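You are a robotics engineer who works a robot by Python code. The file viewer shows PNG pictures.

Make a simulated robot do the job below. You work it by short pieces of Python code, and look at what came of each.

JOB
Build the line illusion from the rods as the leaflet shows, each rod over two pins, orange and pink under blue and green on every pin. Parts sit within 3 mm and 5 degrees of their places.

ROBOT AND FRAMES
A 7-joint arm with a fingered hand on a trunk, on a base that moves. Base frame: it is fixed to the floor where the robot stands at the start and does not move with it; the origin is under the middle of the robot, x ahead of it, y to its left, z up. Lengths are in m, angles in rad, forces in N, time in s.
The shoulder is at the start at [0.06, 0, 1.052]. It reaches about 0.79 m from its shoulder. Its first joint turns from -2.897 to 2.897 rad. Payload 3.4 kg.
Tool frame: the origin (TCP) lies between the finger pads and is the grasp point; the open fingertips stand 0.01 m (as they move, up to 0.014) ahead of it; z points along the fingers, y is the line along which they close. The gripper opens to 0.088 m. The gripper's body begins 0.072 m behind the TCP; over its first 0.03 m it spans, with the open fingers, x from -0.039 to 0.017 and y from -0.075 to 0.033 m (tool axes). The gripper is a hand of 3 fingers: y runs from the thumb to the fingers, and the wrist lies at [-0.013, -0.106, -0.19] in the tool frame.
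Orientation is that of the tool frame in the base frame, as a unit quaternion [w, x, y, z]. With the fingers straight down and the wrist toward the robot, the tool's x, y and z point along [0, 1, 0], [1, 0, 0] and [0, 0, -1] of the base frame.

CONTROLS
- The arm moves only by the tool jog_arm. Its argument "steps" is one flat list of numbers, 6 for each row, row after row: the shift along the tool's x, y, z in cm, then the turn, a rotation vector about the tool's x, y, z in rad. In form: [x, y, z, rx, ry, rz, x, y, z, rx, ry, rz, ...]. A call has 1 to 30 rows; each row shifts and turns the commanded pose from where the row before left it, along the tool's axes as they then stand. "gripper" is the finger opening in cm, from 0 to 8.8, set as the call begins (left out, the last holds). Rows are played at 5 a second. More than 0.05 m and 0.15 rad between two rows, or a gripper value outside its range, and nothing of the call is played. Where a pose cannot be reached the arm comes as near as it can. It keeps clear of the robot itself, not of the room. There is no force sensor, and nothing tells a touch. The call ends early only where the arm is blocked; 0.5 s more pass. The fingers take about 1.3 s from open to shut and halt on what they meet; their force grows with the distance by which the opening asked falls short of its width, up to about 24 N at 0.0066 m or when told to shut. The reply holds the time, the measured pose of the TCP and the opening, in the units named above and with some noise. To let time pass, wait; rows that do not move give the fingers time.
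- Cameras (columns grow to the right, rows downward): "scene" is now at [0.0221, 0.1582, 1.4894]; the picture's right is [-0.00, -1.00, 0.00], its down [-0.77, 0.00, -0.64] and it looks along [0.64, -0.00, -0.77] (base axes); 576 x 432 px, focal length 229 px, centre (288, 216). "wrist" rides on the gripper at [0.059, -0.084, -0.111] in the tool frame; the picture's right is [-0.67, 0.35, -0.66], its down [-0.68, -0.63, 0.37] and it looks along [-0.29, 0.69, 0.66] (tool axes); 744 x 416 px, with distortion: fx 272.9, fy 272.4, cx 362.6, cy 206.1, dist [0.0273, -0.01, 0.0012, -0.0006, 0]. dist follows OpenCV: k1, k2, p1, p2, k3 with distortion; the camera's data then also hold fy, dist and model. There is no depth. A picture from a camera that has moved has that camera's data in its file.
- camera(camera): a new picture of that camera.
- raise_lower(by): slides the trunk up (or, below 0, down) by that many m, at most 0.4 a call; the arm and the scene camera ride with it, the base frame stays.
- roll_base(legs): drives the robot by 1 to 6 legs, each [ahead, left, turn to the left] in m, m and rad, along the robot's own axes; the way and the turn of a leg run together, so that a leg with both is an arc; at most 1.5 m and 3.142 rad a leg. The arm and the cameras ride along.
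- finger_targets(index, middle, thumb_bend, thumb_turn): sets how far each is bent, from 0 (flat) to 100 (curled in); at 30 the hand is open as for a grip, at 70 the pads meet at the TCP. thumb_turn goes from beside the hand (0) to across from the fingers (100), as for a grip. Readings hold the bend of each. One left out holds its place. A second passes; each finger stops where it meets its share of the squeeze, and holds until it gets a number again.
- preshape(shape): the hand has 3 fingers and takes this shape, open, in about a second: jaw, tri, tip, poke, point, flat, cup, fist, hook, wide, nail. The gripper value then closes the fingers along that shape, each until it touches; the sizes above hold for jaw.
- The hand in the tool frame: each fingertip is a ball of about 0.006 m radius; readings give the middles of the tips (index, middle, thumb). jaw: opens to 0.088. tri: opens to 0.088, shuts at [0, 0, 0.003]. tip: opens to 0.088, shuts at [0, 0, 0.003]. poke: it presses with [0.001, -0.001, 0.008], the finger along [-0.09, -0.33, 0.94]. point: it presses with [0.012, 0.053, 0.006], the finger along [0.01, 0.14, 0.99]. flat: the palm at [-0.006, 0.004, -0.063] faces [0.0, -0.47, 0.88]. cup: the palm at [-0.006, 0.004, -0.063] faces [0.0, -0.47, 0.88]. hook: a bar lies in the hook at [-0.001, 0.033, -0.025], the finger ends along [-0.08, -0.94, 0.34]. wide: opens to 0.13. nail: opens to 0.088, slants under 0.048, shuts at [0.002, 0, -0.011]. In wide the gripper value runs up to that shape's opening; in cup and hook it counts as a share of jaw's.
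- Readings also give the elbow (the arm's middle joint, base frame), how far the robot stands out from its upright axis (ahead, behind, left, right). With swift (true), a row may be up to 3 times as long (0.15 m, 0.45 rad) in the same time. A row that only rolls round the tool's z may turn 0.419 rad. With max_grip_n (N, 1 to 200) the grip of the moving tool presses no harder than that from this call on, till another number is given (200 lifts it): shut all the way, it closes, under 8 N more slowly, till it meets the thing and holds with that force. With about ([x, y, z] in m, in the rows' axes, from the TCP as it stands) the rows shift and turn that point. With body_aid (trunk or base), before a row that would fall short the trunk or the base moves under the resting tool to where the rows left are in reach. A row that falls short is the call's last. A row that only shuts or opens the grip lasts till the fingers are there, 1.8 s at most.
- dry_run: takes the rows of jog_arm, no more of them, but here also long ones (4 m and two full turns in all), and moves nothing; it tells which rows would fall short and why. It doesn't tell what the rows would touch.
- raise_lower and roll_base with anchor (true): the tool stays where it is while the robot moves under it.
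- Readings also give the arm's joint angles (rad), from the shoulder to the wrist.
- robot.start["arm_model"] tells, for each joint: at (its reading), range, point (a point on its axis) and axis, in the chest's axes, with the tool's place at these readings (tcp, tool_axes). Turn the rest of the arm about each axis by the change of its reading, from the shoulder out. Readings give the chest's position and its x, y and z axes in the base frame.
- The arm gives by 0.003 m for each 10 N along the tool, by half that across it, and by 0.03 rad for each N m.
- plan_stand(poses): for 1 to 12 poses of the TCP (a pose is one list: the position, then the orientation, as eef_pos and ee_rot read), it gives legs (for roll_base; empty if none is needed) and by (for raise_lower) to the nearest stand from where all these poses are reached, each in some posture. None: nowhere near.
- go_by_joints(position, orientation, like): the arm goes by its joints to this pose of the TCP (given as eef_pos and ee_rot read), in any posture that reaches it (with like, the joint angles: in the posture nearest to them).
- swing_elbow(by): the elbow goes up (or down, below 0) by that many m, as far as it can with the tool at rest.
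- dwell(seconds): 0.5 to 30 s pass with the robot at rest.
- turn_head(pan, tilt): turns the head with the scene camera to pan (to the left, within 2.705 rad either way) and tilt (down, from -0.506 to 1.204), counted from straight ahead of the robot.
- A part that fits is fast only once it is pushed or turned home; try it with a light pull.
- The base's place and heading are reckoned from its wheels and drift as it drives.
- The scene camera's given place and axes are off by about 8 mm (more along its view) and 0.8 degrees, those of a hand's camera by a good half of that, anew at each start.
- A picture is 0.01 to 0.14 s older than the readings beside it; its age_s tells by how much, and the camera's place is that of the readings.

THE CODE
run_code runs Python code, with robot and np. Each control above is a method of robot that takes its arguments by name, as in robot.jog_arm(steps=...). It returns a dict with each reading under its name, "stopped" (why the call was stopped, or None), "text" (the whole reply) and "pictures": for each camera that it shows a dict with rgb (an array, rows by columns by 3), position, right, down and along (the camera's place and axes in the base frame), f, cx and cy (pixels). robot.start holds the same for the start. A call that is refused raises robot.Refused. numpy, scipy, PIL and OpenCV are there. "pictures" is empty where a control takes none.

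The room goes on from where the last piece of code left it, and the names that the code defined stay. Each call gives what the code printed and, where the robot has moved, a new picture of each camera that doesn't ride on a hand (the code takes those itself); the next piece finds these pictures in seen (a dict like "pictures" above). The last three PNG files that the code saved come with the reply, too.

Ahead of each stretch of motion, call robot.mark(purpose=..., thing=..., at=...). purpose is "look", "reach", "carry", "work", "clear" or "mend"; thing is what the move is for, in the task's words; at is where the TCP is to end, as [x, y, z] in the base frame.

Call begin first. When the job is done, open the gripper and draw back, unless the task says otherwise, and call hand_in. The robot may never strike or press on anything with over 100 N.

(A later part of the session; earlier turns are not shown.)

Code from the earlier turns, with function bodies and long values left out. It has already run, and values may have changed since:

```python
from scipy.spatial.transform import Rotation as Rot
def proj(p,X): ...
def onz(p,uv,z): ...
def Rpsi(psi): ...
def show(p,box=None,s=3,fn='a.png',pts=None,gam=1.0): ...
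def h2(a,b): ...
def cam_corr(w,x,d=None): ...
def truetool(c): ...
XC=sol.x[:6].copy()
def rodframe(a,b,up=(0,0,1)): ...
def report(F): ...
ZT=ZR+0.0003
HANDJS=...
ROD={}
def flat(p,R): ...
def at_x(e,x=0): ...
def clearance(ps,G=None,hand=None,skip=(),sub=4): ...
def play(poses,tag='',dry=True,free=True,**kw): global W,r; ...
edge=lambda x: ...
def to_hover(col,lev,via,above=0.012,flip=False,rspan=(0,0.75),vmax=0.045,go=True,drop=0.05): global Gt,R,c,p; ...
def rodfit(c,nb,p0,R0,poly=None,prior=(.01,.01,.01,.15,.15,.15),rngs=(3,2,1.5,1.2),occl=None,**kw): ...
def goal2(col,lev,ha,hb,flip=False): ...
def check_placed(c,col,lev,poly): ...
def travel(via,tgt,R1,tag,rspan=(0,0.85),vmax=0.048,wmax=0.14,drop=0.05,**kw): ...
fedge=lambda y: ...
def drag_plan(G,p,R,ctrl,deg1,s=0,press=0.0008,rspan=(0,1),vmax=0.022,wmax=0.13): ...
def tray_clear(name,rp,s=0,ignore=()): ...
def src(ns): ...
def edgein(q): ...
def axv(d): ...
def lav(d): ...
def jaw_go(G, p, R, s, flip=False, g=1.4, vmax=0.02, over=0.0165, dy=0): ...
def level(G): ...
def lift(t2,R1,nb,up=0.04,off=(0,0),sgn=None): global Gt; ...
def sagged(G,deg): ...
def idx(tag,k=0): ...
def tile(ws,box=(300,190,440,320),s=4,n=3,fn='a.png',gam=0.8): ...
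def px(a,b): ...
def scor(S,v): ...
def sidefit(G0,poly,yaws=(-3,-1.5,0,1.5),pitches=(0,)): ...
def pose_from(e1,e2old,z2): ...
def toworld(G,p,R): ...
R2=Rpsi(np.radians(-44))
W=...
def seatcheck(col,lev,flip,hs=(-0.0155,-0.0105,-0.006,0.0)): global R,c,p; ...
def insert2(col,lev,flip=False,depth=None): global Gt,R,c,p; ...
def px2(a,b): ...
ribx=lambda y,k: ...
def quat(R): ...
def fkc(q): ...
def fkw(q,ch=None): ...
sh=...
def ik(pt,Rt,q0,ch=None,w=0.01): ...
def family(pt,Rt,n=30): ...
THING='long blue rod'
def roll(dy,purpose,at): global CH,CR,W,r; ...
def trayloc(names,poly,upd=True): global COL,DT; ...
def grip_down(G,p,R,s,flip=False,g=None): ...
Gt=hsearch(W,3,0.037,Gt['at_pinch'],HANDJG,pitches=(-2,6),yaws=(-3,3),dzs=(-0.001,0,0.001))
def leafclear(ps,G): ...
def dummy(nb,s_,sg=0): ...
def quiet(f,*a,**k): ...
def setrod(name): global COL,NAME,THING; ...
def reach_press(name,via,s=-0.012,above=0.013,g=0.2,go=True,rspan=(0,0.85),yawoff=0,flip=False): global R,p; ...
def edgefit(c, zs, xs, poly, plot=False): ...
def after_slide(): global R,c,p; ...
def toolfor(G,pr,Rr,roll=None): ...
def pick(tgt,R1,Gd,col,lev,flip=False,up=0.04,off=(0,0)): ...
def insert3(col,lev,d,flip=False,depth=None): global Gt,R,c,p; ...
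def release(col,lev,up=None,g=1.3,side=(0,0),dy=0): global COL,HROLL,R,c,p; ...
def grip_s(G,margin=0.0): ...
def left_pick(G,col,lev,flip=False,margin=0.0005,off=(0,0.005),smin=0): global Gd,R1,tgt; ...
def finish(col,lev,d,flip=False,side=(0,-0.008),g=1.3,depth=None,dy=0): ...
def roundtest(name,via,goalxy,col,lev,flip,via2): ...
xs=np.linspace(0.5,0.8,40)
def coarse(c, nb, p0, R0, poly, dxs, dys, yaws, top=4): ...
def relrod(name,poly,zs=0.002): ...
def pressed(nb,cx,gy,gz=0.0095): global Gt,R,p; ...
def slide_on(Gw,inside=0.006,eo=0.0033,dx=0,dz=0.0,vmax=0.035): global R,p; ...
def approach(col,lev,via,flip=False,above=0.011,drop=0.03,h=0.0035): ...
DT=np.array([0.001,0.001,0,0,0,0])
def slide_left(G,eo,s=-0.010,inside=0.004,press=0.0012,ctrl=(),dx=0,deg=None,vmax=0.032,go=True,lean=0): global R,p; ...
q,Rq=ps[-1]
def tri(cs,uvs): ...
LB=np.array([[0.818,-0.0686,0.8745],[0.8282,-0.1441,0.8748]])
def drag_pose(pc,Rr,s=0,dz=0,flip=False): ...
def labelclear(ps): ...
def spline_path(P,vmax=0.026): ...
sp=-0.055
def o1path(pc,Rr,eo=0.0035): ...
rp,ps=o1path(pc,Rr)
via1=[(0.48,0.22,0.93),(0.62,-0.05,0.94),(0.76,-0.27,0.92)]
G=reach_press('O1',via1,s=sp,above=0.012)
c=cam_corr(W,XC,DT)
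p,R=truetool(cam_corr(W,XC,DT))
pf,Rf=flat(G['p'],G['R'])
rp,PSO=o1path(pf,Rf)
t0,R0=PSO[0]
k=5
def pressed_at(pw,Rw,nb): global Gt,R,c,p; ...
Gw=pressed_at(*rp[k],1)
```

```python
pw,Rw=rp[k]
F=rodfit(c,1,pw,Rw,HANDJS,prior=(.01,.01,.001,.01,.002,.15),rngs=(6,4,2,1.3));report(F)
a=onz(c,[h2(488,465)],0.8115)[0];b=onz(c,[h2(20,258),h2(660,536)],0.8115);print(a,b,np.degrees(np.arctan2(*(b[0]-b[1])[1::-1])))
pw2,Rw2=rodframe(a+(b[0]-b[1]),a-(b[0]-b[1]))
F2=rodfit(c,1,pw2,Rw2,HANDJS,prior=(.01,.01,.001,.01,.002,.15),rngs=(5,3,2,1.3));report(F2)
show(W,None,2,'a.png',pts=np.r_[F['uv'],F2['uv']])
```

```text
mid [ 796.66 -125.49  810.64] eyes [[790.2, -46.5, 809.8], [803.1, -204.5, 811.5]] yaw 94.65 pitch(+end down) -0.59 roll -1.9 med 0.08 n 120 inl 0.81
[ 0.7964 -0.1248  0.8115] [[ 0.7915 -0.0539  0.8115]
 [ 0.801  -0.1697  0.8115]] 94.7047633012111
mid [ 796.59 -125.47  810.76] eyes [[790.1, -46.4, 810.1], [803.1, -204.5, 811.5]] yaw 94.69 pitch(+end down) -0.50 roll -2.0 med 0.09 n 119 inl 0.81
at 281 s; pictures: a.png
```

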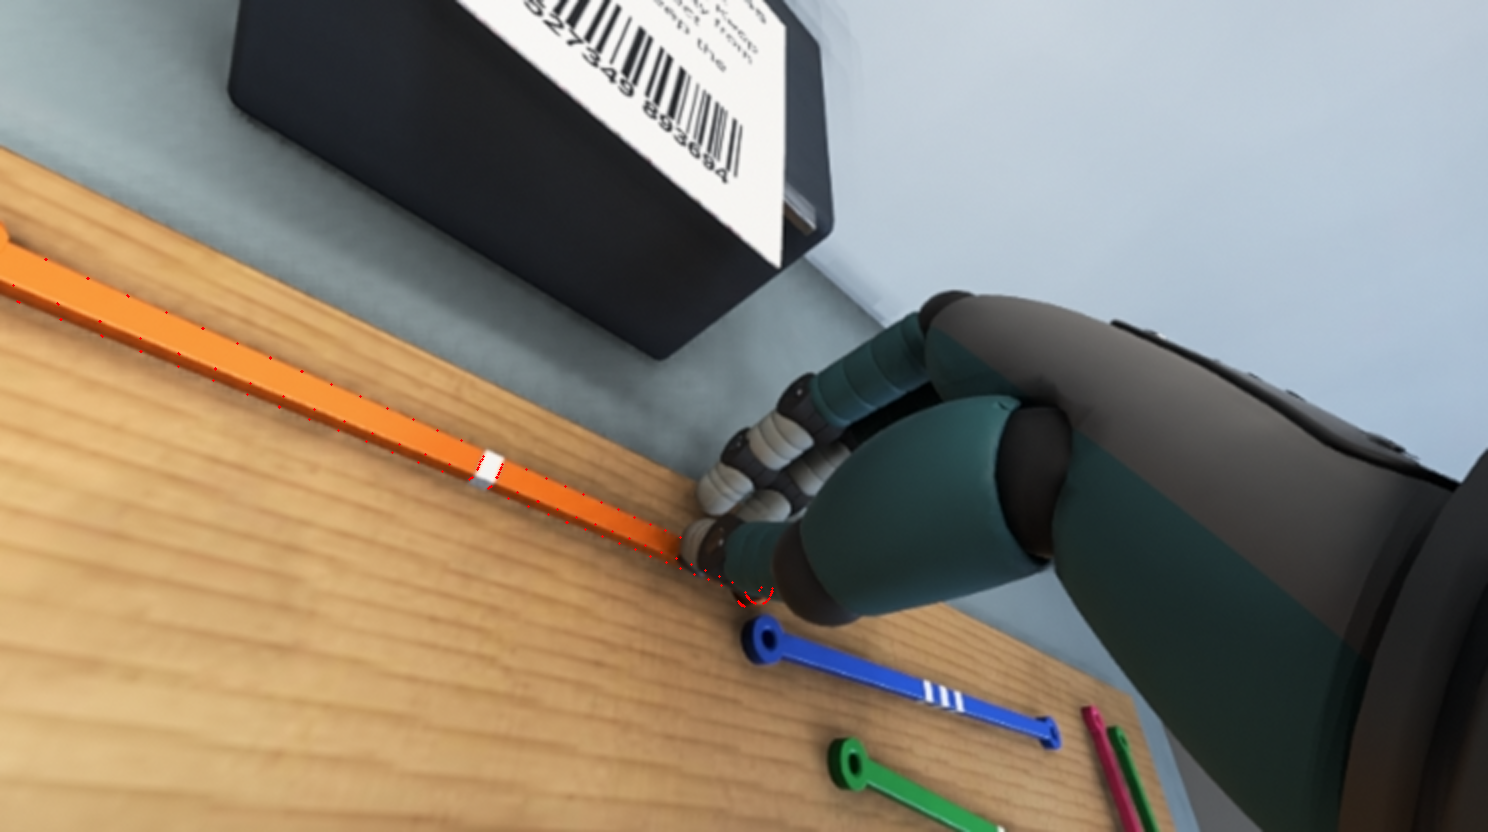

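```python
ps=[PSO[k]]+[(q+[0,0,0.0008],Rq) for i,(q,Rq) in enumerate(PSO[k+1:])]
q,Rq=ps[-1];ps+=[(q,Rq),(q+[0,0.0,0.005],Rq)]
R2=Rpsi(np.radians(-4));rv=Rot.from_matrix(Rq.T@R2).as_rotvec();Rm2=Rq@Rot.from_rotvec(rv/2).as_matrix()
ps+=[(q+[-0.002,0.008,0.011],Rm2),(q+[-0.008,0.03,0.013],R2),(q+[-0.010,0.042,0.013],R2)]
assert labelclear(ps)>0.006
play(ps,'O1 slide b');ROD[NAME]=(np.r_[rp[-1][0][:2],ZT],rp[-1][1]);G=after_slide()
show(W,None,2,'a.png',pts=np.r_[G['uv'],proj(c,np.c_[xs,edge(xs)+G['eo'],np.full(40,G['p'][2]-0.0047)])])
```

```text
hand clear of box and label by 7.2 mm
O1 slide b 10 rows  p [ 0.7625 -0.0612  0.8349] err [ 0.8 -0.6  1. ] [ 0.37 -0.02  0.39] gap 0.0026 q [0.599, 1.157, 0.941, 1.326, -1.56, 0.688, 1.035] t 283.5
   O1 off map [ 0.6 -3.4  0.4] n 189 inl 0.90
   edge offset 3.0 mm, n 36, spread 0.2
mid [762.64 -50.08 811.25] eyes [[756.4, 29.0, 811.3], [768.9, -129.1, 811.2]] yaw 94.50 pitch(+end down) 0.01 roll -1.7 med 0.17 n 189 inl 0.90
   middle inside the edge by 10.0 mm
at 283 s; pictures: scene, a.png
```

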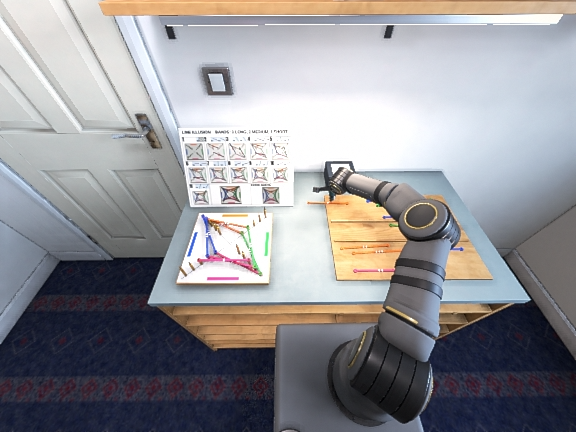

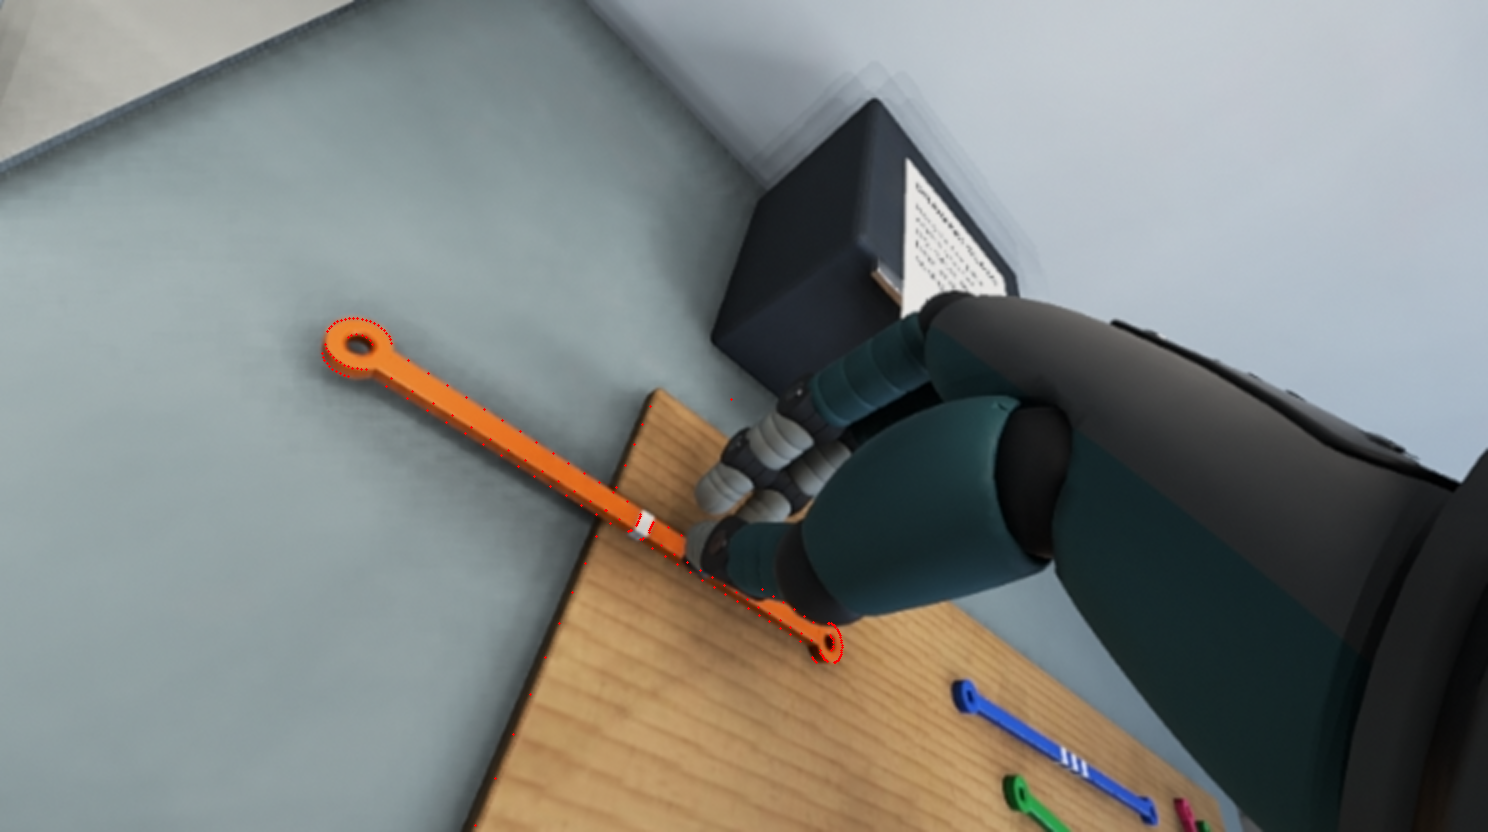

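```python
YOFF=0;LEAN=0;HROLL=2
left_pick(G,'O',2,off=(-0.014,0.0))
via=[(0.69,-0.02,0.92),(0.61,0.06,0.94),(0.59,0.2,0.945)]
ps=to_hover('O',2,via,above=0.013,go=False,drop=0.035);leafclear(ps,Gt)
t,Rq=toolfor(Gt,*goal2('O',2,-0.0105,-0.0105));clearance([(t+[0,0,0.03],Rq),(t,Rq)])
show(W,None,2,'a.png',pts=Gt['uv'])
```

```text
jaw down 6 rows  p [ 0.7577 -0.0235  0.8126] err [-1.5 -1.5 -0.2] [-0.11 -0.05 -0.03] gap 0.0139 q [0.562, 1.218, 0.949, 1.326, -1.604, 0.621, 0.956] t 285.0
   at pinch [0.  1.8 1.3] inl 0.99 141
mid [-26.94   1.78   1.35] eyes [[52.4, 1.8, 1.2], [-106.2, 1.8, 1.5]] yaw -0.01 pitch(+end down) -0.08 roll 1.3 med 0.14 n 141 inl 0.99
close 4 rows  p [ 0.7578 -0.0226  0.8116] err [-2.  -0.7 -1.2] [-0.04 -0.16  0.02] gap 0.002 q [0.559, 1.22, 0.949, 1.319, -1.6, 0.623, 0.951] t 286.8
mid [-26.6   -0.33   0.81] eyes [[52.7, 1.0, 0.6], [-105.9, -1.7, 1.0]] yaw 0.96 pitch(+end down) -0.17 roll -0.5 med 0.16 n 151 inl 0.99
    at pinch [0.  0.1 0.7]
lift 4 rows  p [ 0.7436 -0.0237  0.8537] err [-2.1 -1.7  0.8] [-0.07 -0.05  0.06] gap 0.0022 q [0.632, 1.11, 1.019, 1.433, -1.552, 0.674, 0.948] t 288.3
mid [-26.6   -0.24   1.45] eyes [[52.6, 3.8, 2.3], [-105.8, -4.3, 0.6]] yaw 2.93 pitch(+end down) 0.61 roll -2.3 med 0.18 n 152 inl 0.94
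    at pinch [0.  1.1 1.7]
  clearance hand 16.6 mm NW4 7 13 | rod 12.3 mm (np.str_('NW2'), 13)
  rows 14 yaw 8.8
every row is in reach
fingertips at the last pose, as now bent (base frame): [[0.602, 0.334, 0.872], [0.604, 0.319, 0.873], [0.588, 0.327, 0.875]]
  ahead of the leaflet foot by 50 mm
  clearance hand 5.2 mm O1 0 0
at 288 s; pictures: scene, a.png
```

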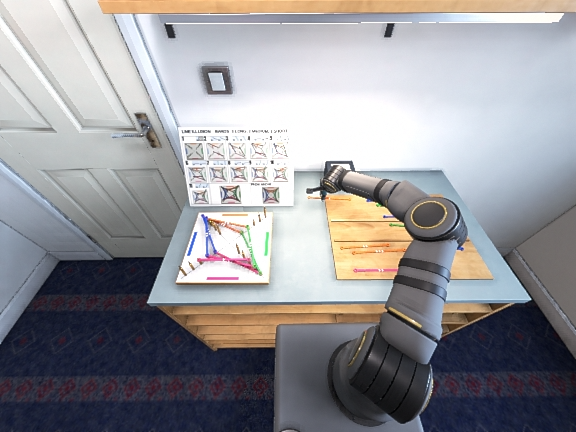

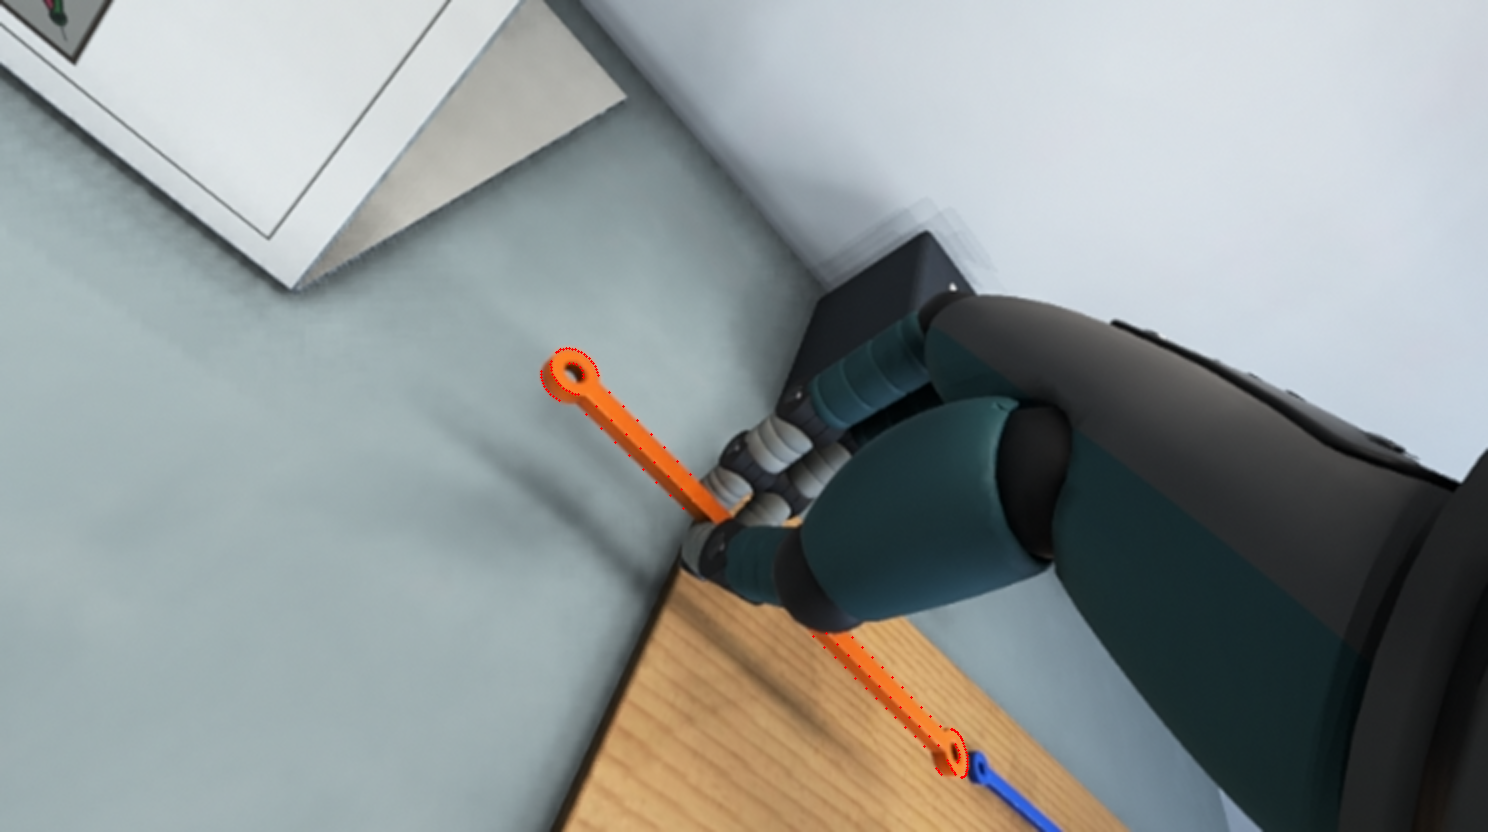

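```python
d=approach('O',2,via,above=0.013,drop=0.035)
```

```text
clearance hand 16.6 mm NW4 7 13 | rod 12.3 mm (np.str_('NW2'), 13)
  rows 14 yaw 8.8
O2 hover 14 rows  p [0.5957 0.3269 0.8757] err [ 0.  -1.4 -0.1] [0.05 0.16 0.12] gap 0.0024 q [-0.279, 1.176, 0.983, 1.08, -1.541, 1.075, 1.363] t 291.7
mid [-26.49   0.49   2.8 ] eyes [[52.7, 2.7, 0.3], [-105.7, -1.7, 5.3]] yaw 1.57 pitch(+end down) -1.79 roll -2.4 med 0.19 n 152 inl 0.85
    at pinch [0.  1.2 2. ]
  board d [ 2.6  0.9  1.7  0.2 -0.4 -2.1] n 159 med 0.18 inl 0.90
  eye-pin (along, across, underside over tip) +end [-1.  1. 16.]  -end [-1.1 -1.9  8.7]
O2 near 3 rows  p [0.595  0.3306 0.867 ] err [-3.1  1.4 -0.4] [ 0.08  0.07 -0.39] gap 0.0023 q [-0.339, 1.213, 0.956, 1.002, -1.541, 1.117, 1.339] t 292.8
mid [-26.76  -0.32   3.54] eyes [[52.3, 0.3, -2.9], [-105.8, -0.9, 10.0]] yaw 0.45 pitch(+end down) -4.66 roll 3.3 med 0.23 n 155 inl 0.77
    at pinch [-0.  -0.1  1.4]
  board d [ 3.2  0.2  1.3 -0.1 -0.2 -2.6] n 158 med 0.16 inl 0.89
  eye-pin (along, across, underside over tip) +end [1.3 1.9 7.9]  -end [ 1.3 -1.6 -0.4]
at 293 s; pictures: scene, a.png
```

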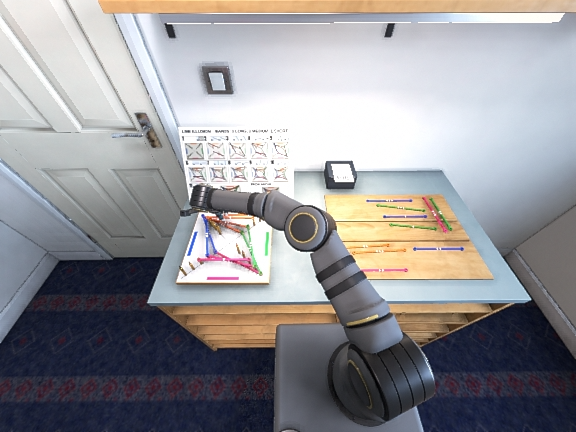

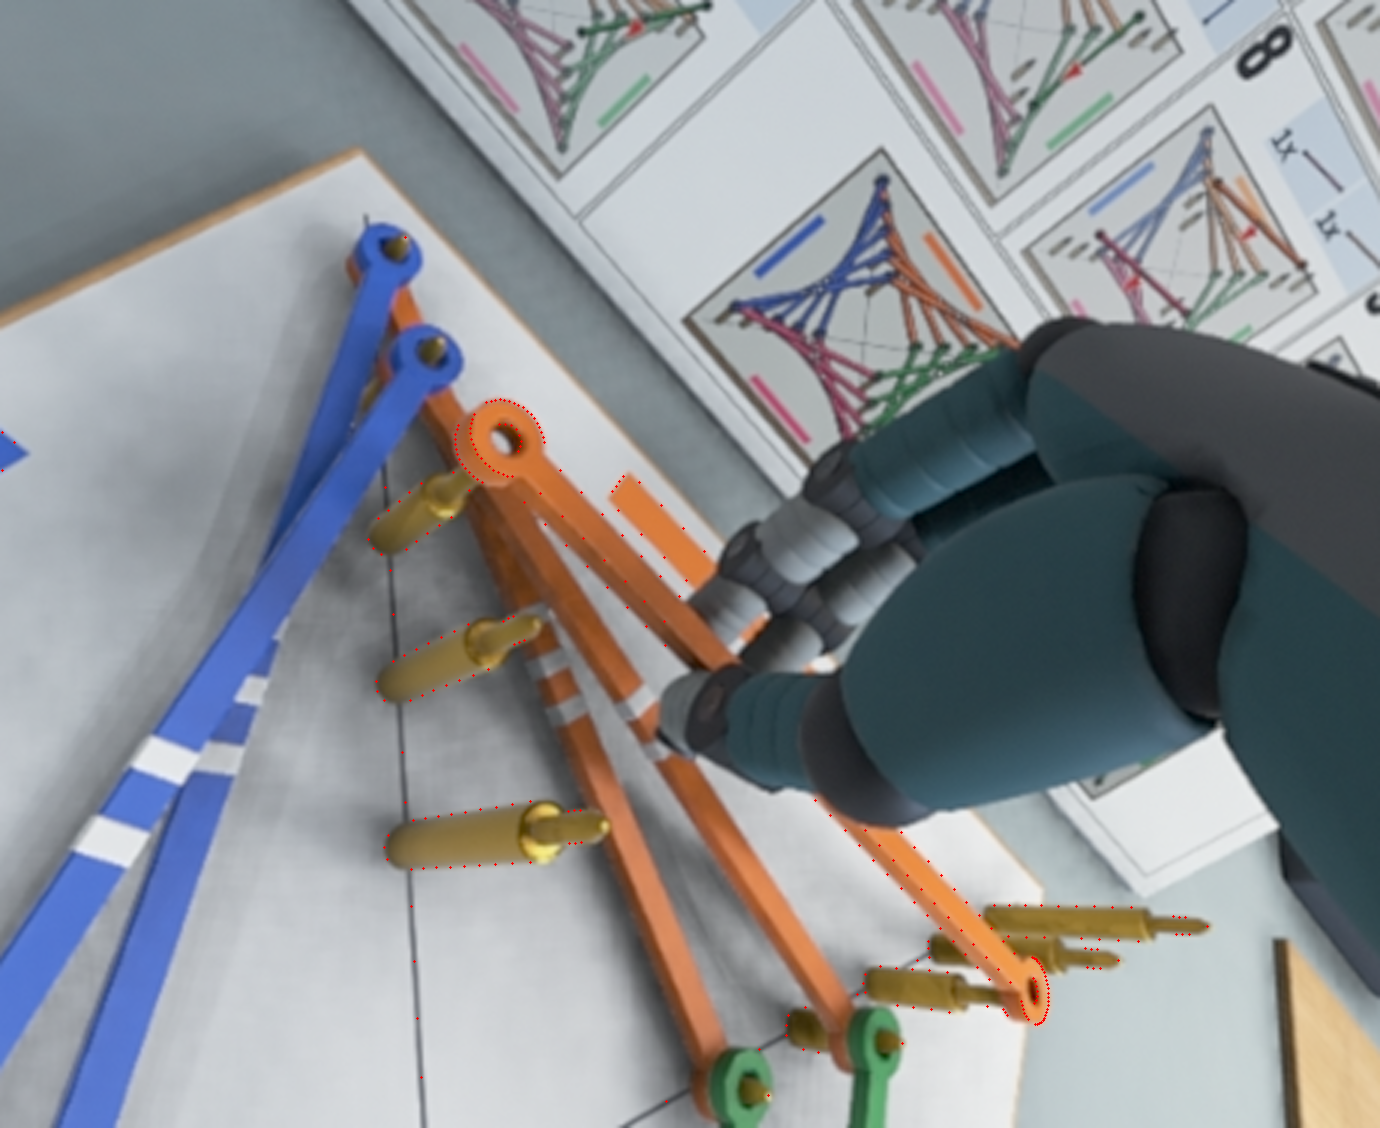

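```python
d,G=finish('O',2,d,side=(0.0,-0.01),g=1.25)
```

```text
O2 insert 6 rows  p [0.5975 0.3294 0.8517] err [-1.4 -0.2 -1. ] [ 0.09 -0.07  0.02] gap 0.0023 q [-0.4, 1.264, 0.92, 0.913, -1.545, 1.155, 1.319] t 294.5
  board d [ 2.9 -0.   1.2  0.   2.8 -3.5] n 154 med 0.17 inl 0.88
   inl 0.77 n 132
  eye-pin (along, across, underside over tip) +end [-0.6 -1.  -9.4]  -end [ -0.8  -0.4 -12.5]
  clearance hand 15.5 mm NW4 7 0 
release 4 rows  p [0.5968 0.3196 0.8944] err [0.4 0.8 0.5] [ 0.18  0.24 -0.08] gap 0.0115 q [-0.339, 1.176, 0.99, 0.983, -1.532, 1.216, 1.293] t 296.7
  board d [ 2.1  0.6  1.8 -0.1 -0.1 -4.6] n 167 med 0.14 inl 0.93
  placed O 2 eye errors mm [[-0.5, -0.4, 1.1], [-0.7, -0.6, 0.7]] n 169 inl 0.77
at 297 s; pictures: scene, a.png, b.png
```

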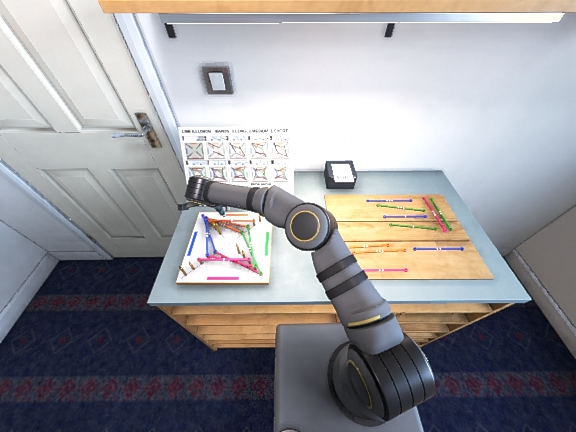

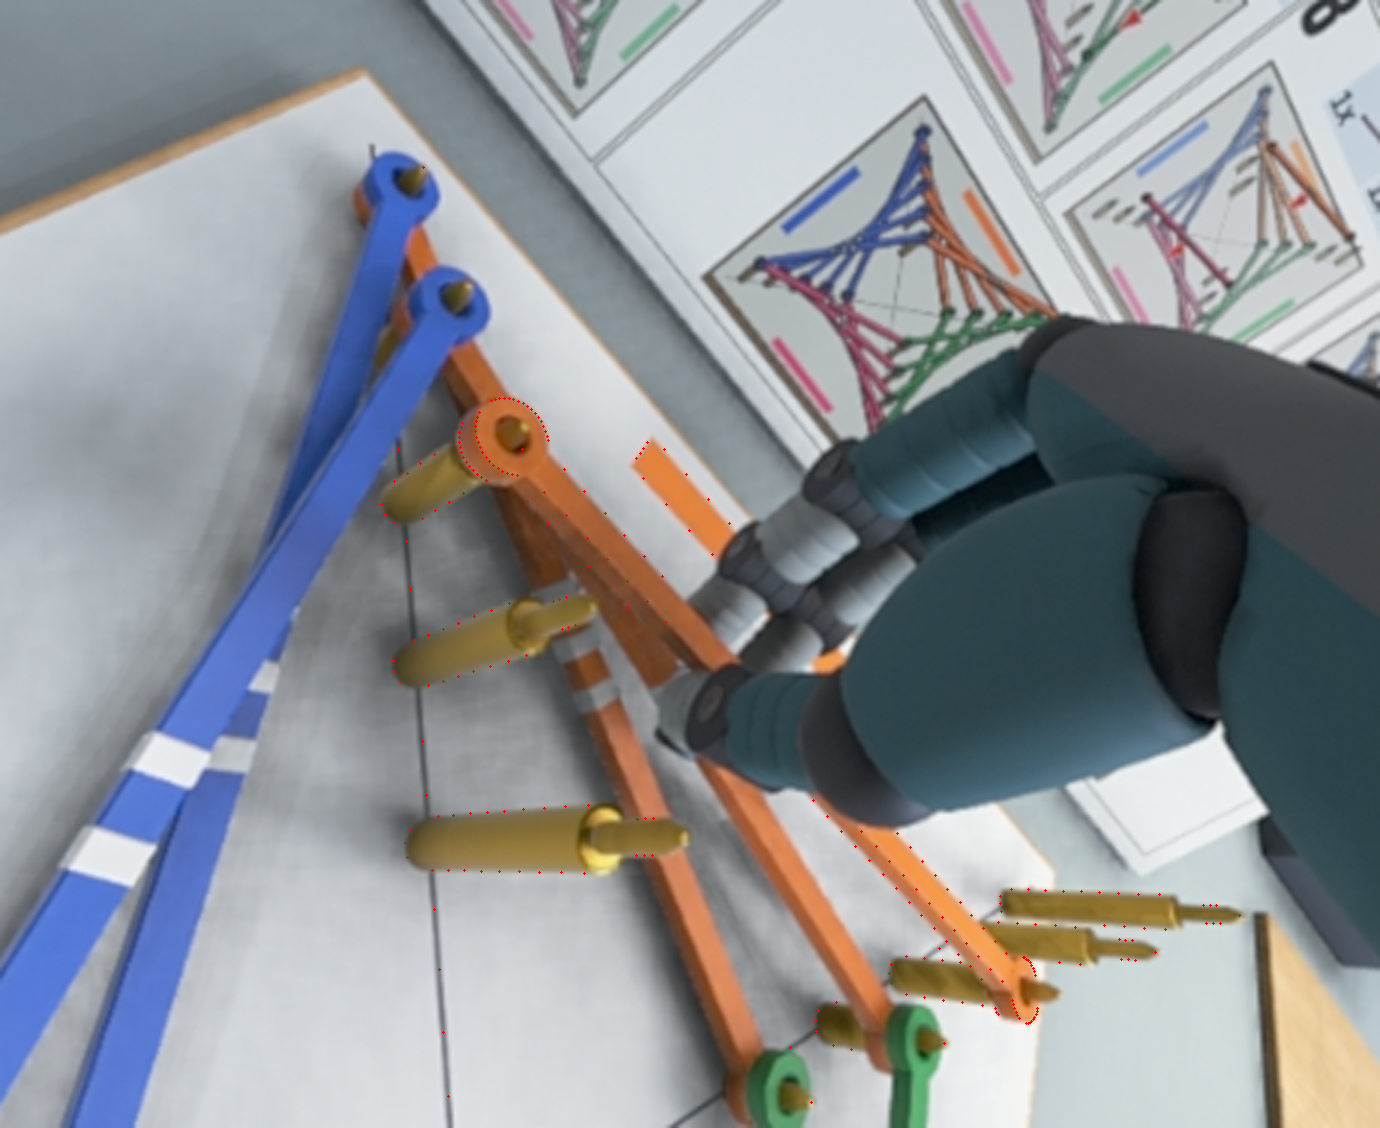

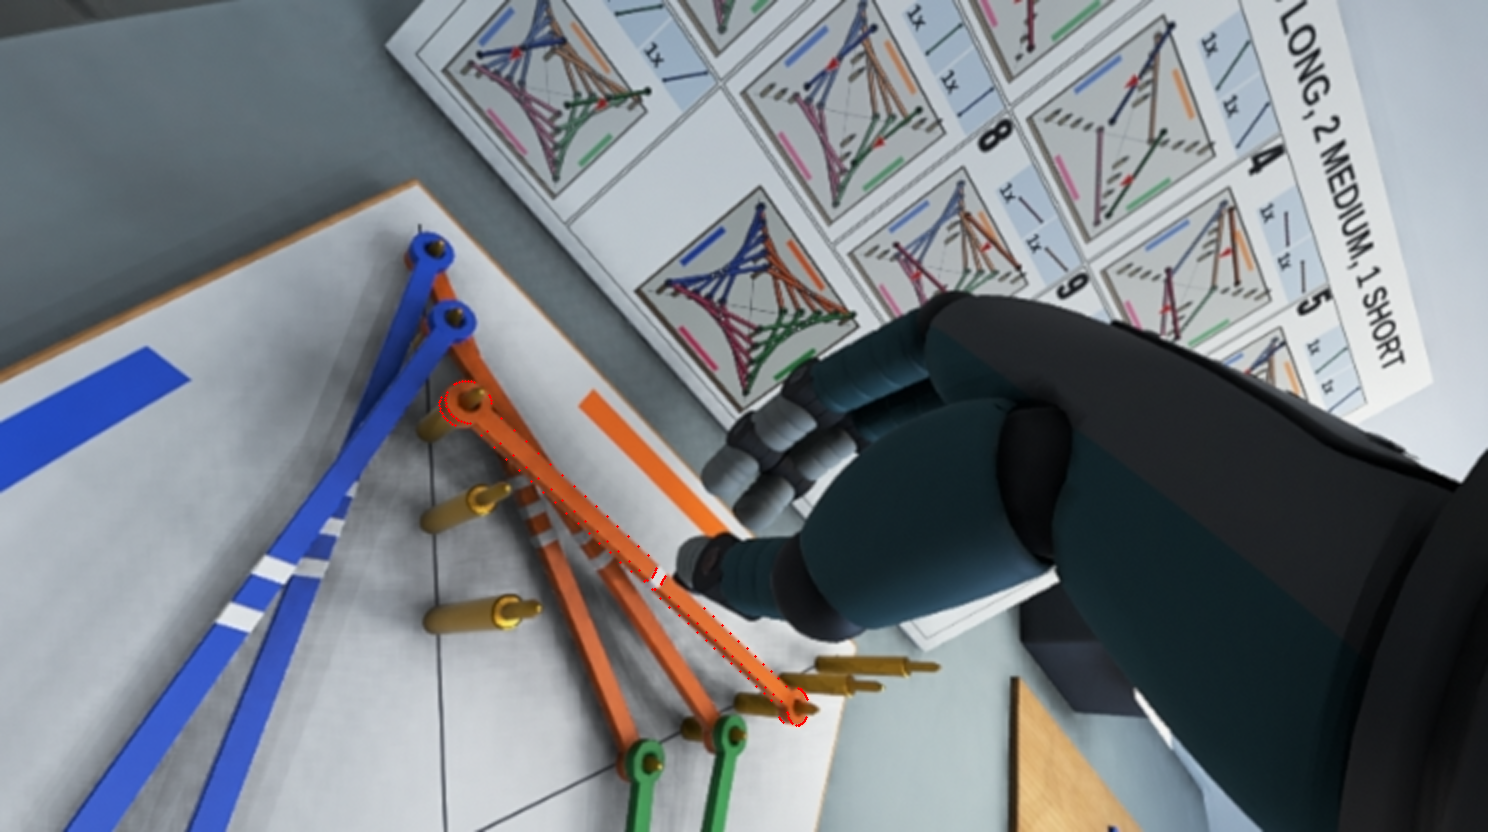

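```python
via1=[(0.60,0.24,0.935),(0.63,-0.05,0.94)];via=[(0.65,0.0,0.93),(0.58,0.1,0.945),(0.53,0.25,0.945)]
roundtest('B1',via1,(0.695,-0.052),'B',2,False,via)
G=reach_press('B1',via1,s=-0.010,above=0.012)
c=cam_corr(W,XC,DT);zs=G['p'][2]-0.0047
ys=np.linspace(-0.45,-0.2,50)
show(W,None,2,'a.png',pts=np.r_[G['uv'],proj(c,np.c_[ribx(ys,1)+0.0075,ys,np.full(50,zs+0.0085)])])
```

```text
clearance hand 29.9 mm NW4 6 0 
21 every row is in reach
fingertips at the last pose, as now bent (base frame): [[0.736, -0.352, 0.83], [0.737, -0.367, 0.829], [0.711, -0.361, 0.83]]
17 every row is in reach
fingertips at the last pose, as now bent (base frame): [[0.485, 0.381, 0.851], [0.5, 0.383, 0.85], [0.493, 0.357, 0.851]]
  clearance hand 29.9 mm NW4 6 0 
B1 hover 20 rows  p [ 0.7227 -0.357   0.8336] err [-0.7  0.5  0.7] [ 0.06 -0.1  -0.26] gap 0.0039 q [1.201, 1.431, 1.248, 1.047, -1.11, 0.738, -0.288] t 301.5
   B1 off map [0.2 2.9 1.4] n 194 inl 0.98
mid [ 718.13 -344.28  812.27] eyes [[709.5, -265.4, 812.3], [726.7, -423.1, 812.2]] yaw 96.22 pitch(+end down) 0.02 roll -2.2 med 0.15 n 194 inl 0.98
at 302 s; pictures: scene, a.png
```

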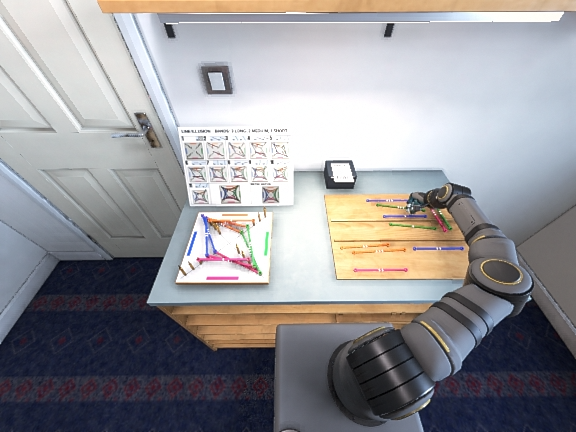

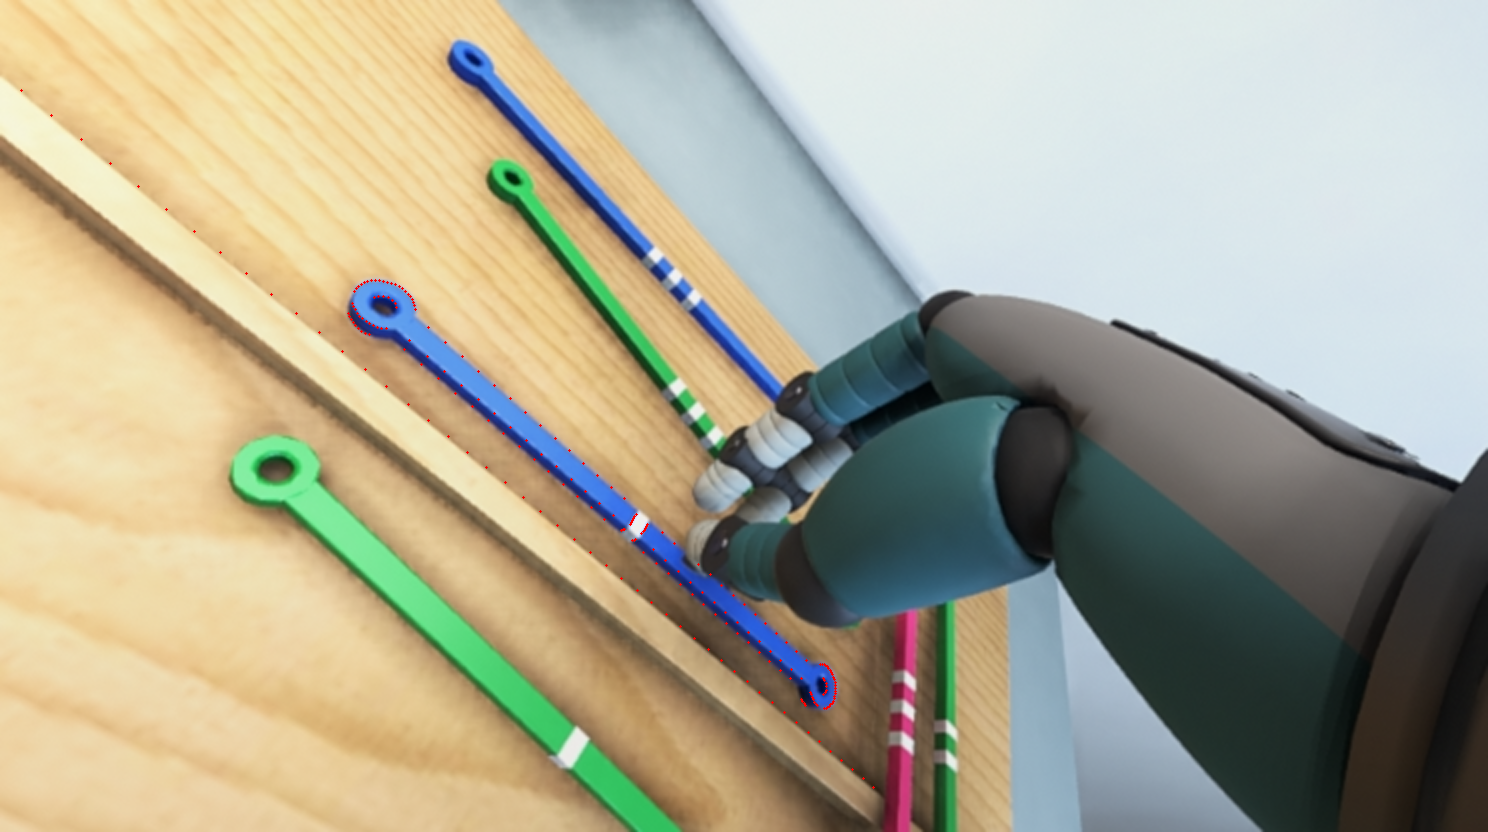

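```python
H=dict(G);H['p']=G['p'].copy();H['p'][2]=(G['p'][2]+0.8113)/2
G=slide_left(H,0.004,inside=0.007,dx=0.007,vmax=0.038)
```

```text
rod clear 19.3 mm of G3a | press point 35.2 mm from G1
B1 slide 17 rows  p [ 0.7018 -0.0641  0.8294] err [ 1.8 -1.2 -0.1] [0.07 0.35 0.27] gap 0.0022 q [0.808, 1.031, 0.984, 1.688, -1.67, 0.541, 1.065] t 305.5
   B1 off map [ 0.3 -2.7  0.7] n 195 inl 0.99
   edge offset 3.8 mm, n 36, spread 0.0
mid [693.79 -56.34 811.57] eyes [[685.4, 22.5, 811.8], [702.2, -135.2, 811.4]] yaw 96.05 pitch(+end down) 0.14 roll -1.7 med 0.16 n 195 inl 0.99
   middle inside the edge by 9.6 mm
at 306 s; pictures: scene, a.png
```

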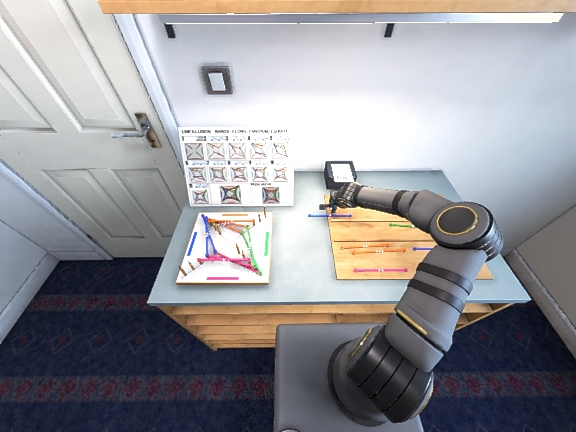

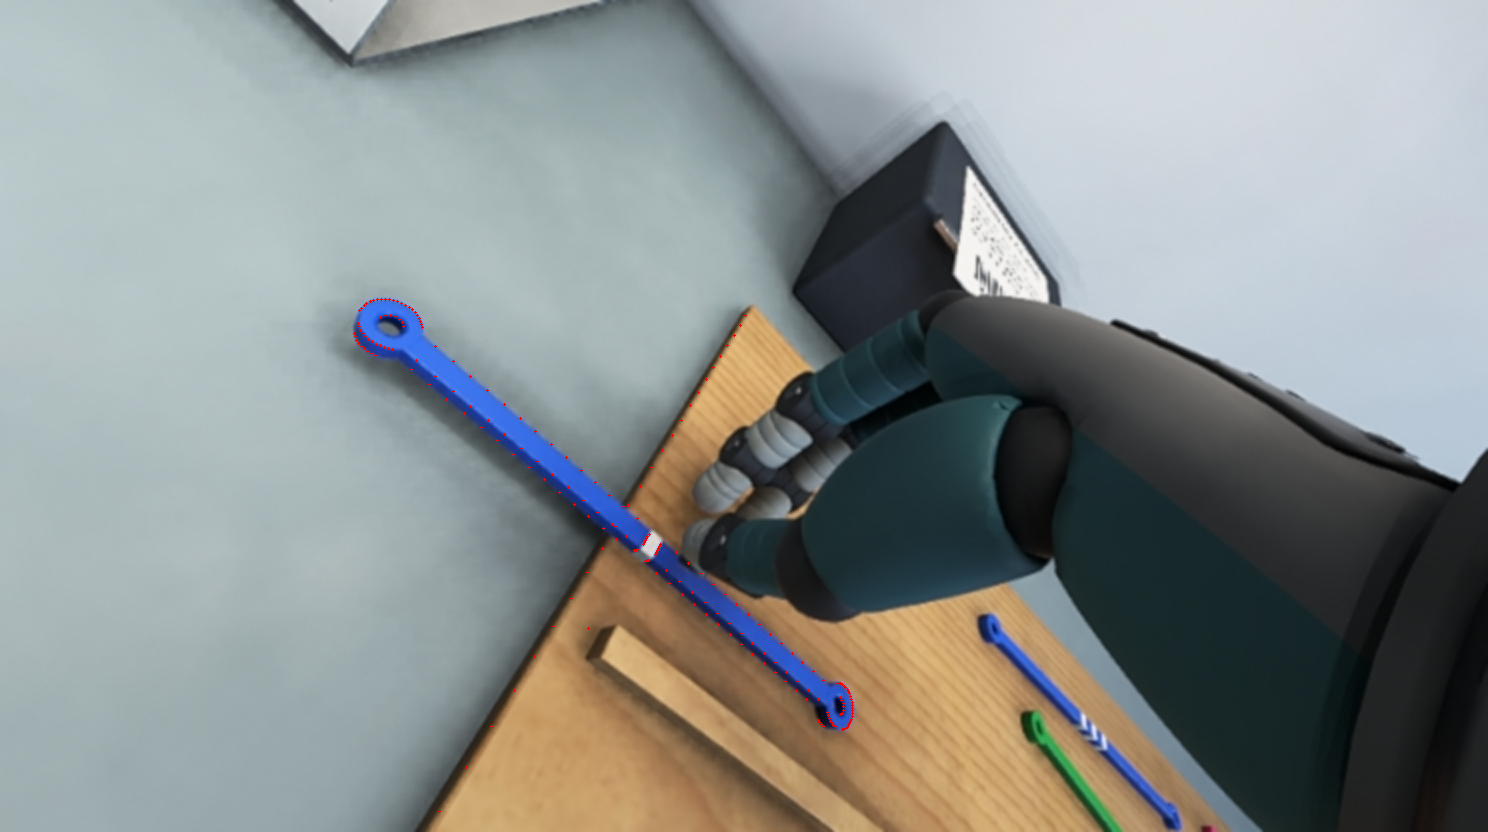

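```python
left_pick(G,'B',2,off=(-0.008,0.004))
assert Gt['inl']>0.7 and abs(Gt['at_pinch'][2]-0.0015)<0.002
ps=to_hover('B',2,via,above=0.013,go=False,drop=0.035);assert leafclear(ps,Gt)>0.015
d=approach('B',2,via,above=0.013,drop=0.035)
```

```text
jaw down 5 rows  p [ 0.6885 -0.0311  0.8132] err [-1.2 -2.   0.1] [ 0.03 -0.18  0.1 ] gap 0.0134 q [0.717, 1.031, 0.944, 1.728, -1.796, 0.565, 1.258] t 307.8
   at pinch [0.  0.3 2.4] inl 0.97 145
mid [-26.53   0.22   2.43] eyes [[52.8, 0.3, 2.4], [-105.8, 0.1, 2.5]] yaw 0.07 pitch(+end down) -0.02 roll 1.5 med 0.13 n 145 inl 0.97
close 4 rows  p [ 0.6861 -0.0321  0.8121] err [-2.6 -2.9 -0.2] [-0.   -0.11  0.24] gap 0.0036 q [0.717, 1.031, 0.942, 1.731, -1.805, 0.564, 1.267] t 309.1
mid [-26.66   0.7   -1.09] eyes [[52.3, -6.3, -1.1], [-105.7, 7.7, -1.1]] yaw -5.03 pitch(+end down) -0.01 roll 11.3 med 0.29 n 149 inl 0.33
    at pinch [ 0.  -1.6 -1.1]
lift 4 rows  p [ 0.6782 -0.0275  0.8517] err [-2.6 -2.3 -0.6] [ 0.05 -0.17  0.16] gap 0.0045 q [0.777, 0.946, 1.03, 1.787, -1.689, 0.604, 1.194] t 310.5
mid [-26.97   3.88   1.18] eyes [[52.1, -2.4, 0.1], [-106.0, 10.2, 2.3]] yaw -4.58 pitch(+end down) -0.81 roll -2.1 med 0.15 n 148 inl 0.99
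    at pinch [0.  1.7 0.8]
  clearance hand 21.1 mm B1 6 18 | rod 12.3 mm (np.str_('SW2'), 18)
  rows 19 yaw 91.3
every row is in reach
fingertips at the last pose, as now bent (base frame): [[0.481, 0.374, 0.872], [0.495, 0.376, 0.872], [0.487, 0.36, 0.873]]
  ahead of the leaflet foot by 64 mm
  clearance hand 21.1 mm B1 6 18 | rod 12.3 mm (np.str_('SW2'), 18)
  rows 19 yaw 91.3
B2 hover 19 rows  p [0.4849 0.3662 0.8731] err [-0.4 -2.2 -1.8] [ 0.1   0.13 -0.24] gap 0.0039 q [-0.028, 1.37, 1.375, 1.293, -1.18, 0.808, -0.257] t 314.8
mid [-26.32   4.13  -0.25] eyes [[52.3, -5.8, 1.3], [-105.0, 14.1, -1.8]] yaw -7.23 pitch(+end down) 1.11 roll -0.5 med 0.17 n 144 inl 0.76
    at pinch [0.  0.8 0.3]
  board d [ 3.5  0.9  2.2 -3.3 -0.1 -4.8] n 168 med 0.18 inl 0.88
  eye-pin (along, across, underside over tip) +end [-0.2  6.  11.3]  -end [-0.2 -1.2 16.2]
B2 near 3 rows  p [0.4854 0.3702 0.8645] err [-2.9  0.2 -1.1] [-0.19 -0.03 -0.22] gap 0.0053 q [-0.044, 1.381, 1.353, 1.278, -1.18, 0.785, -0.208] t 316.0
mid [-26.84   4.62   1.88] eyes [[52.1, -3.3, 0.8], [-105.7, 12.5, 2.9]] yaw -5.71 pitch(+end down) -0.76 roll 1.9 med 0.14 n 144 inl 0.81
    at pinch [0.  1.9 1.5]
  board d [ 3.1  0.6  1.5 -2.5 -0.2 -3.3] n 163 med 0.20 inl 0.84
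  eye-pin (along, across, underside over tip) +end [-0.8 -2.9  4.1]  -end [-0.9  1.2 -1. ]
at 316 s; pictures: scene, a.png
```

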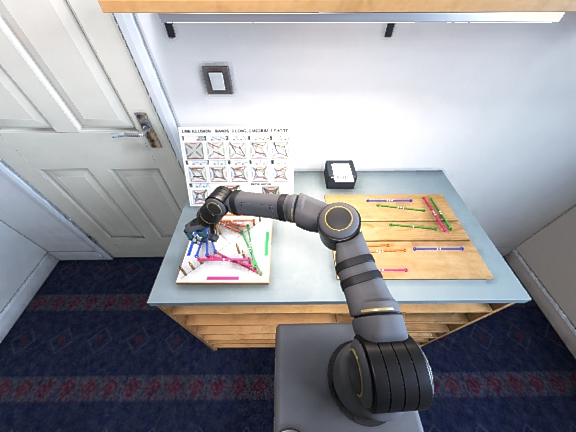

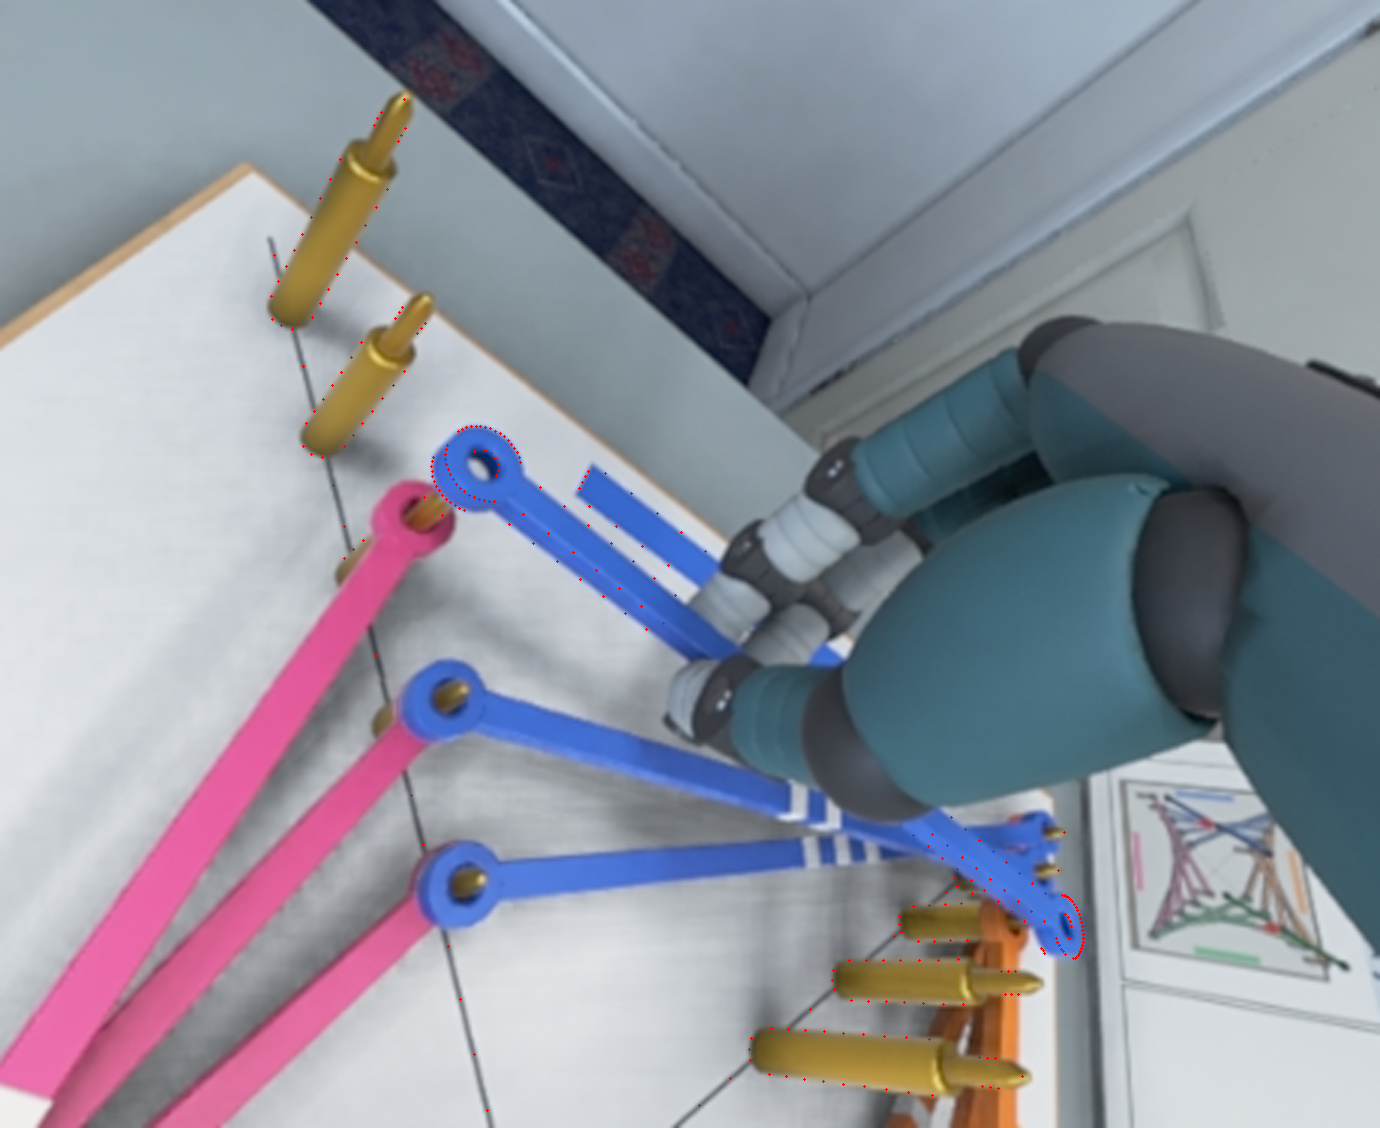

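```python
d,G=finish('B',2,d,side=(0.004,-0.008))
```

```text
B2 insert 6 rows  p [0.486  0.3686 0.8546] err [-1.9 -0.  -0.3] [-0.05  0.08 -0.17] gap 0.0033 q [-0.038, 1.388, 1.335, 1.3, -1.199, 0.757, -0.227] t 318.8
  board d [ 2.   0.6  1.5 -2.5  1.5 -3.2] n 161 med 0.19 inl 0.86
   inl 0.75 n 123
  eye-pin (along, across, underside over tip) +end [ 0.4  0.1 -7.1]  -end [ 0.2  0.2 -8.9]
  clearance hand 22.4 mm B1 6 0 
release 4 rows  p [0.4881 0.3598 0.8947] err [ 0.2 -2.2  0.8] [ 0.22  0.13 -0.1 ] gap 0.0131 q [0.007, 1.332, 1.398, 1.325, -1.169, 0.827, -0.229] t 321.0
  board d [ 3.2  0.1 -0.2 -3.1  0.  -2.5] n 172 med 0.16 inl 0.90
  placed B 2 eye errors mm [[0.1, -0.7, -1.0], [-0.1, 0.4, 0.7]] n 127 inl 0.84
at 321 s; pictures: scene, a.png, b.png
```

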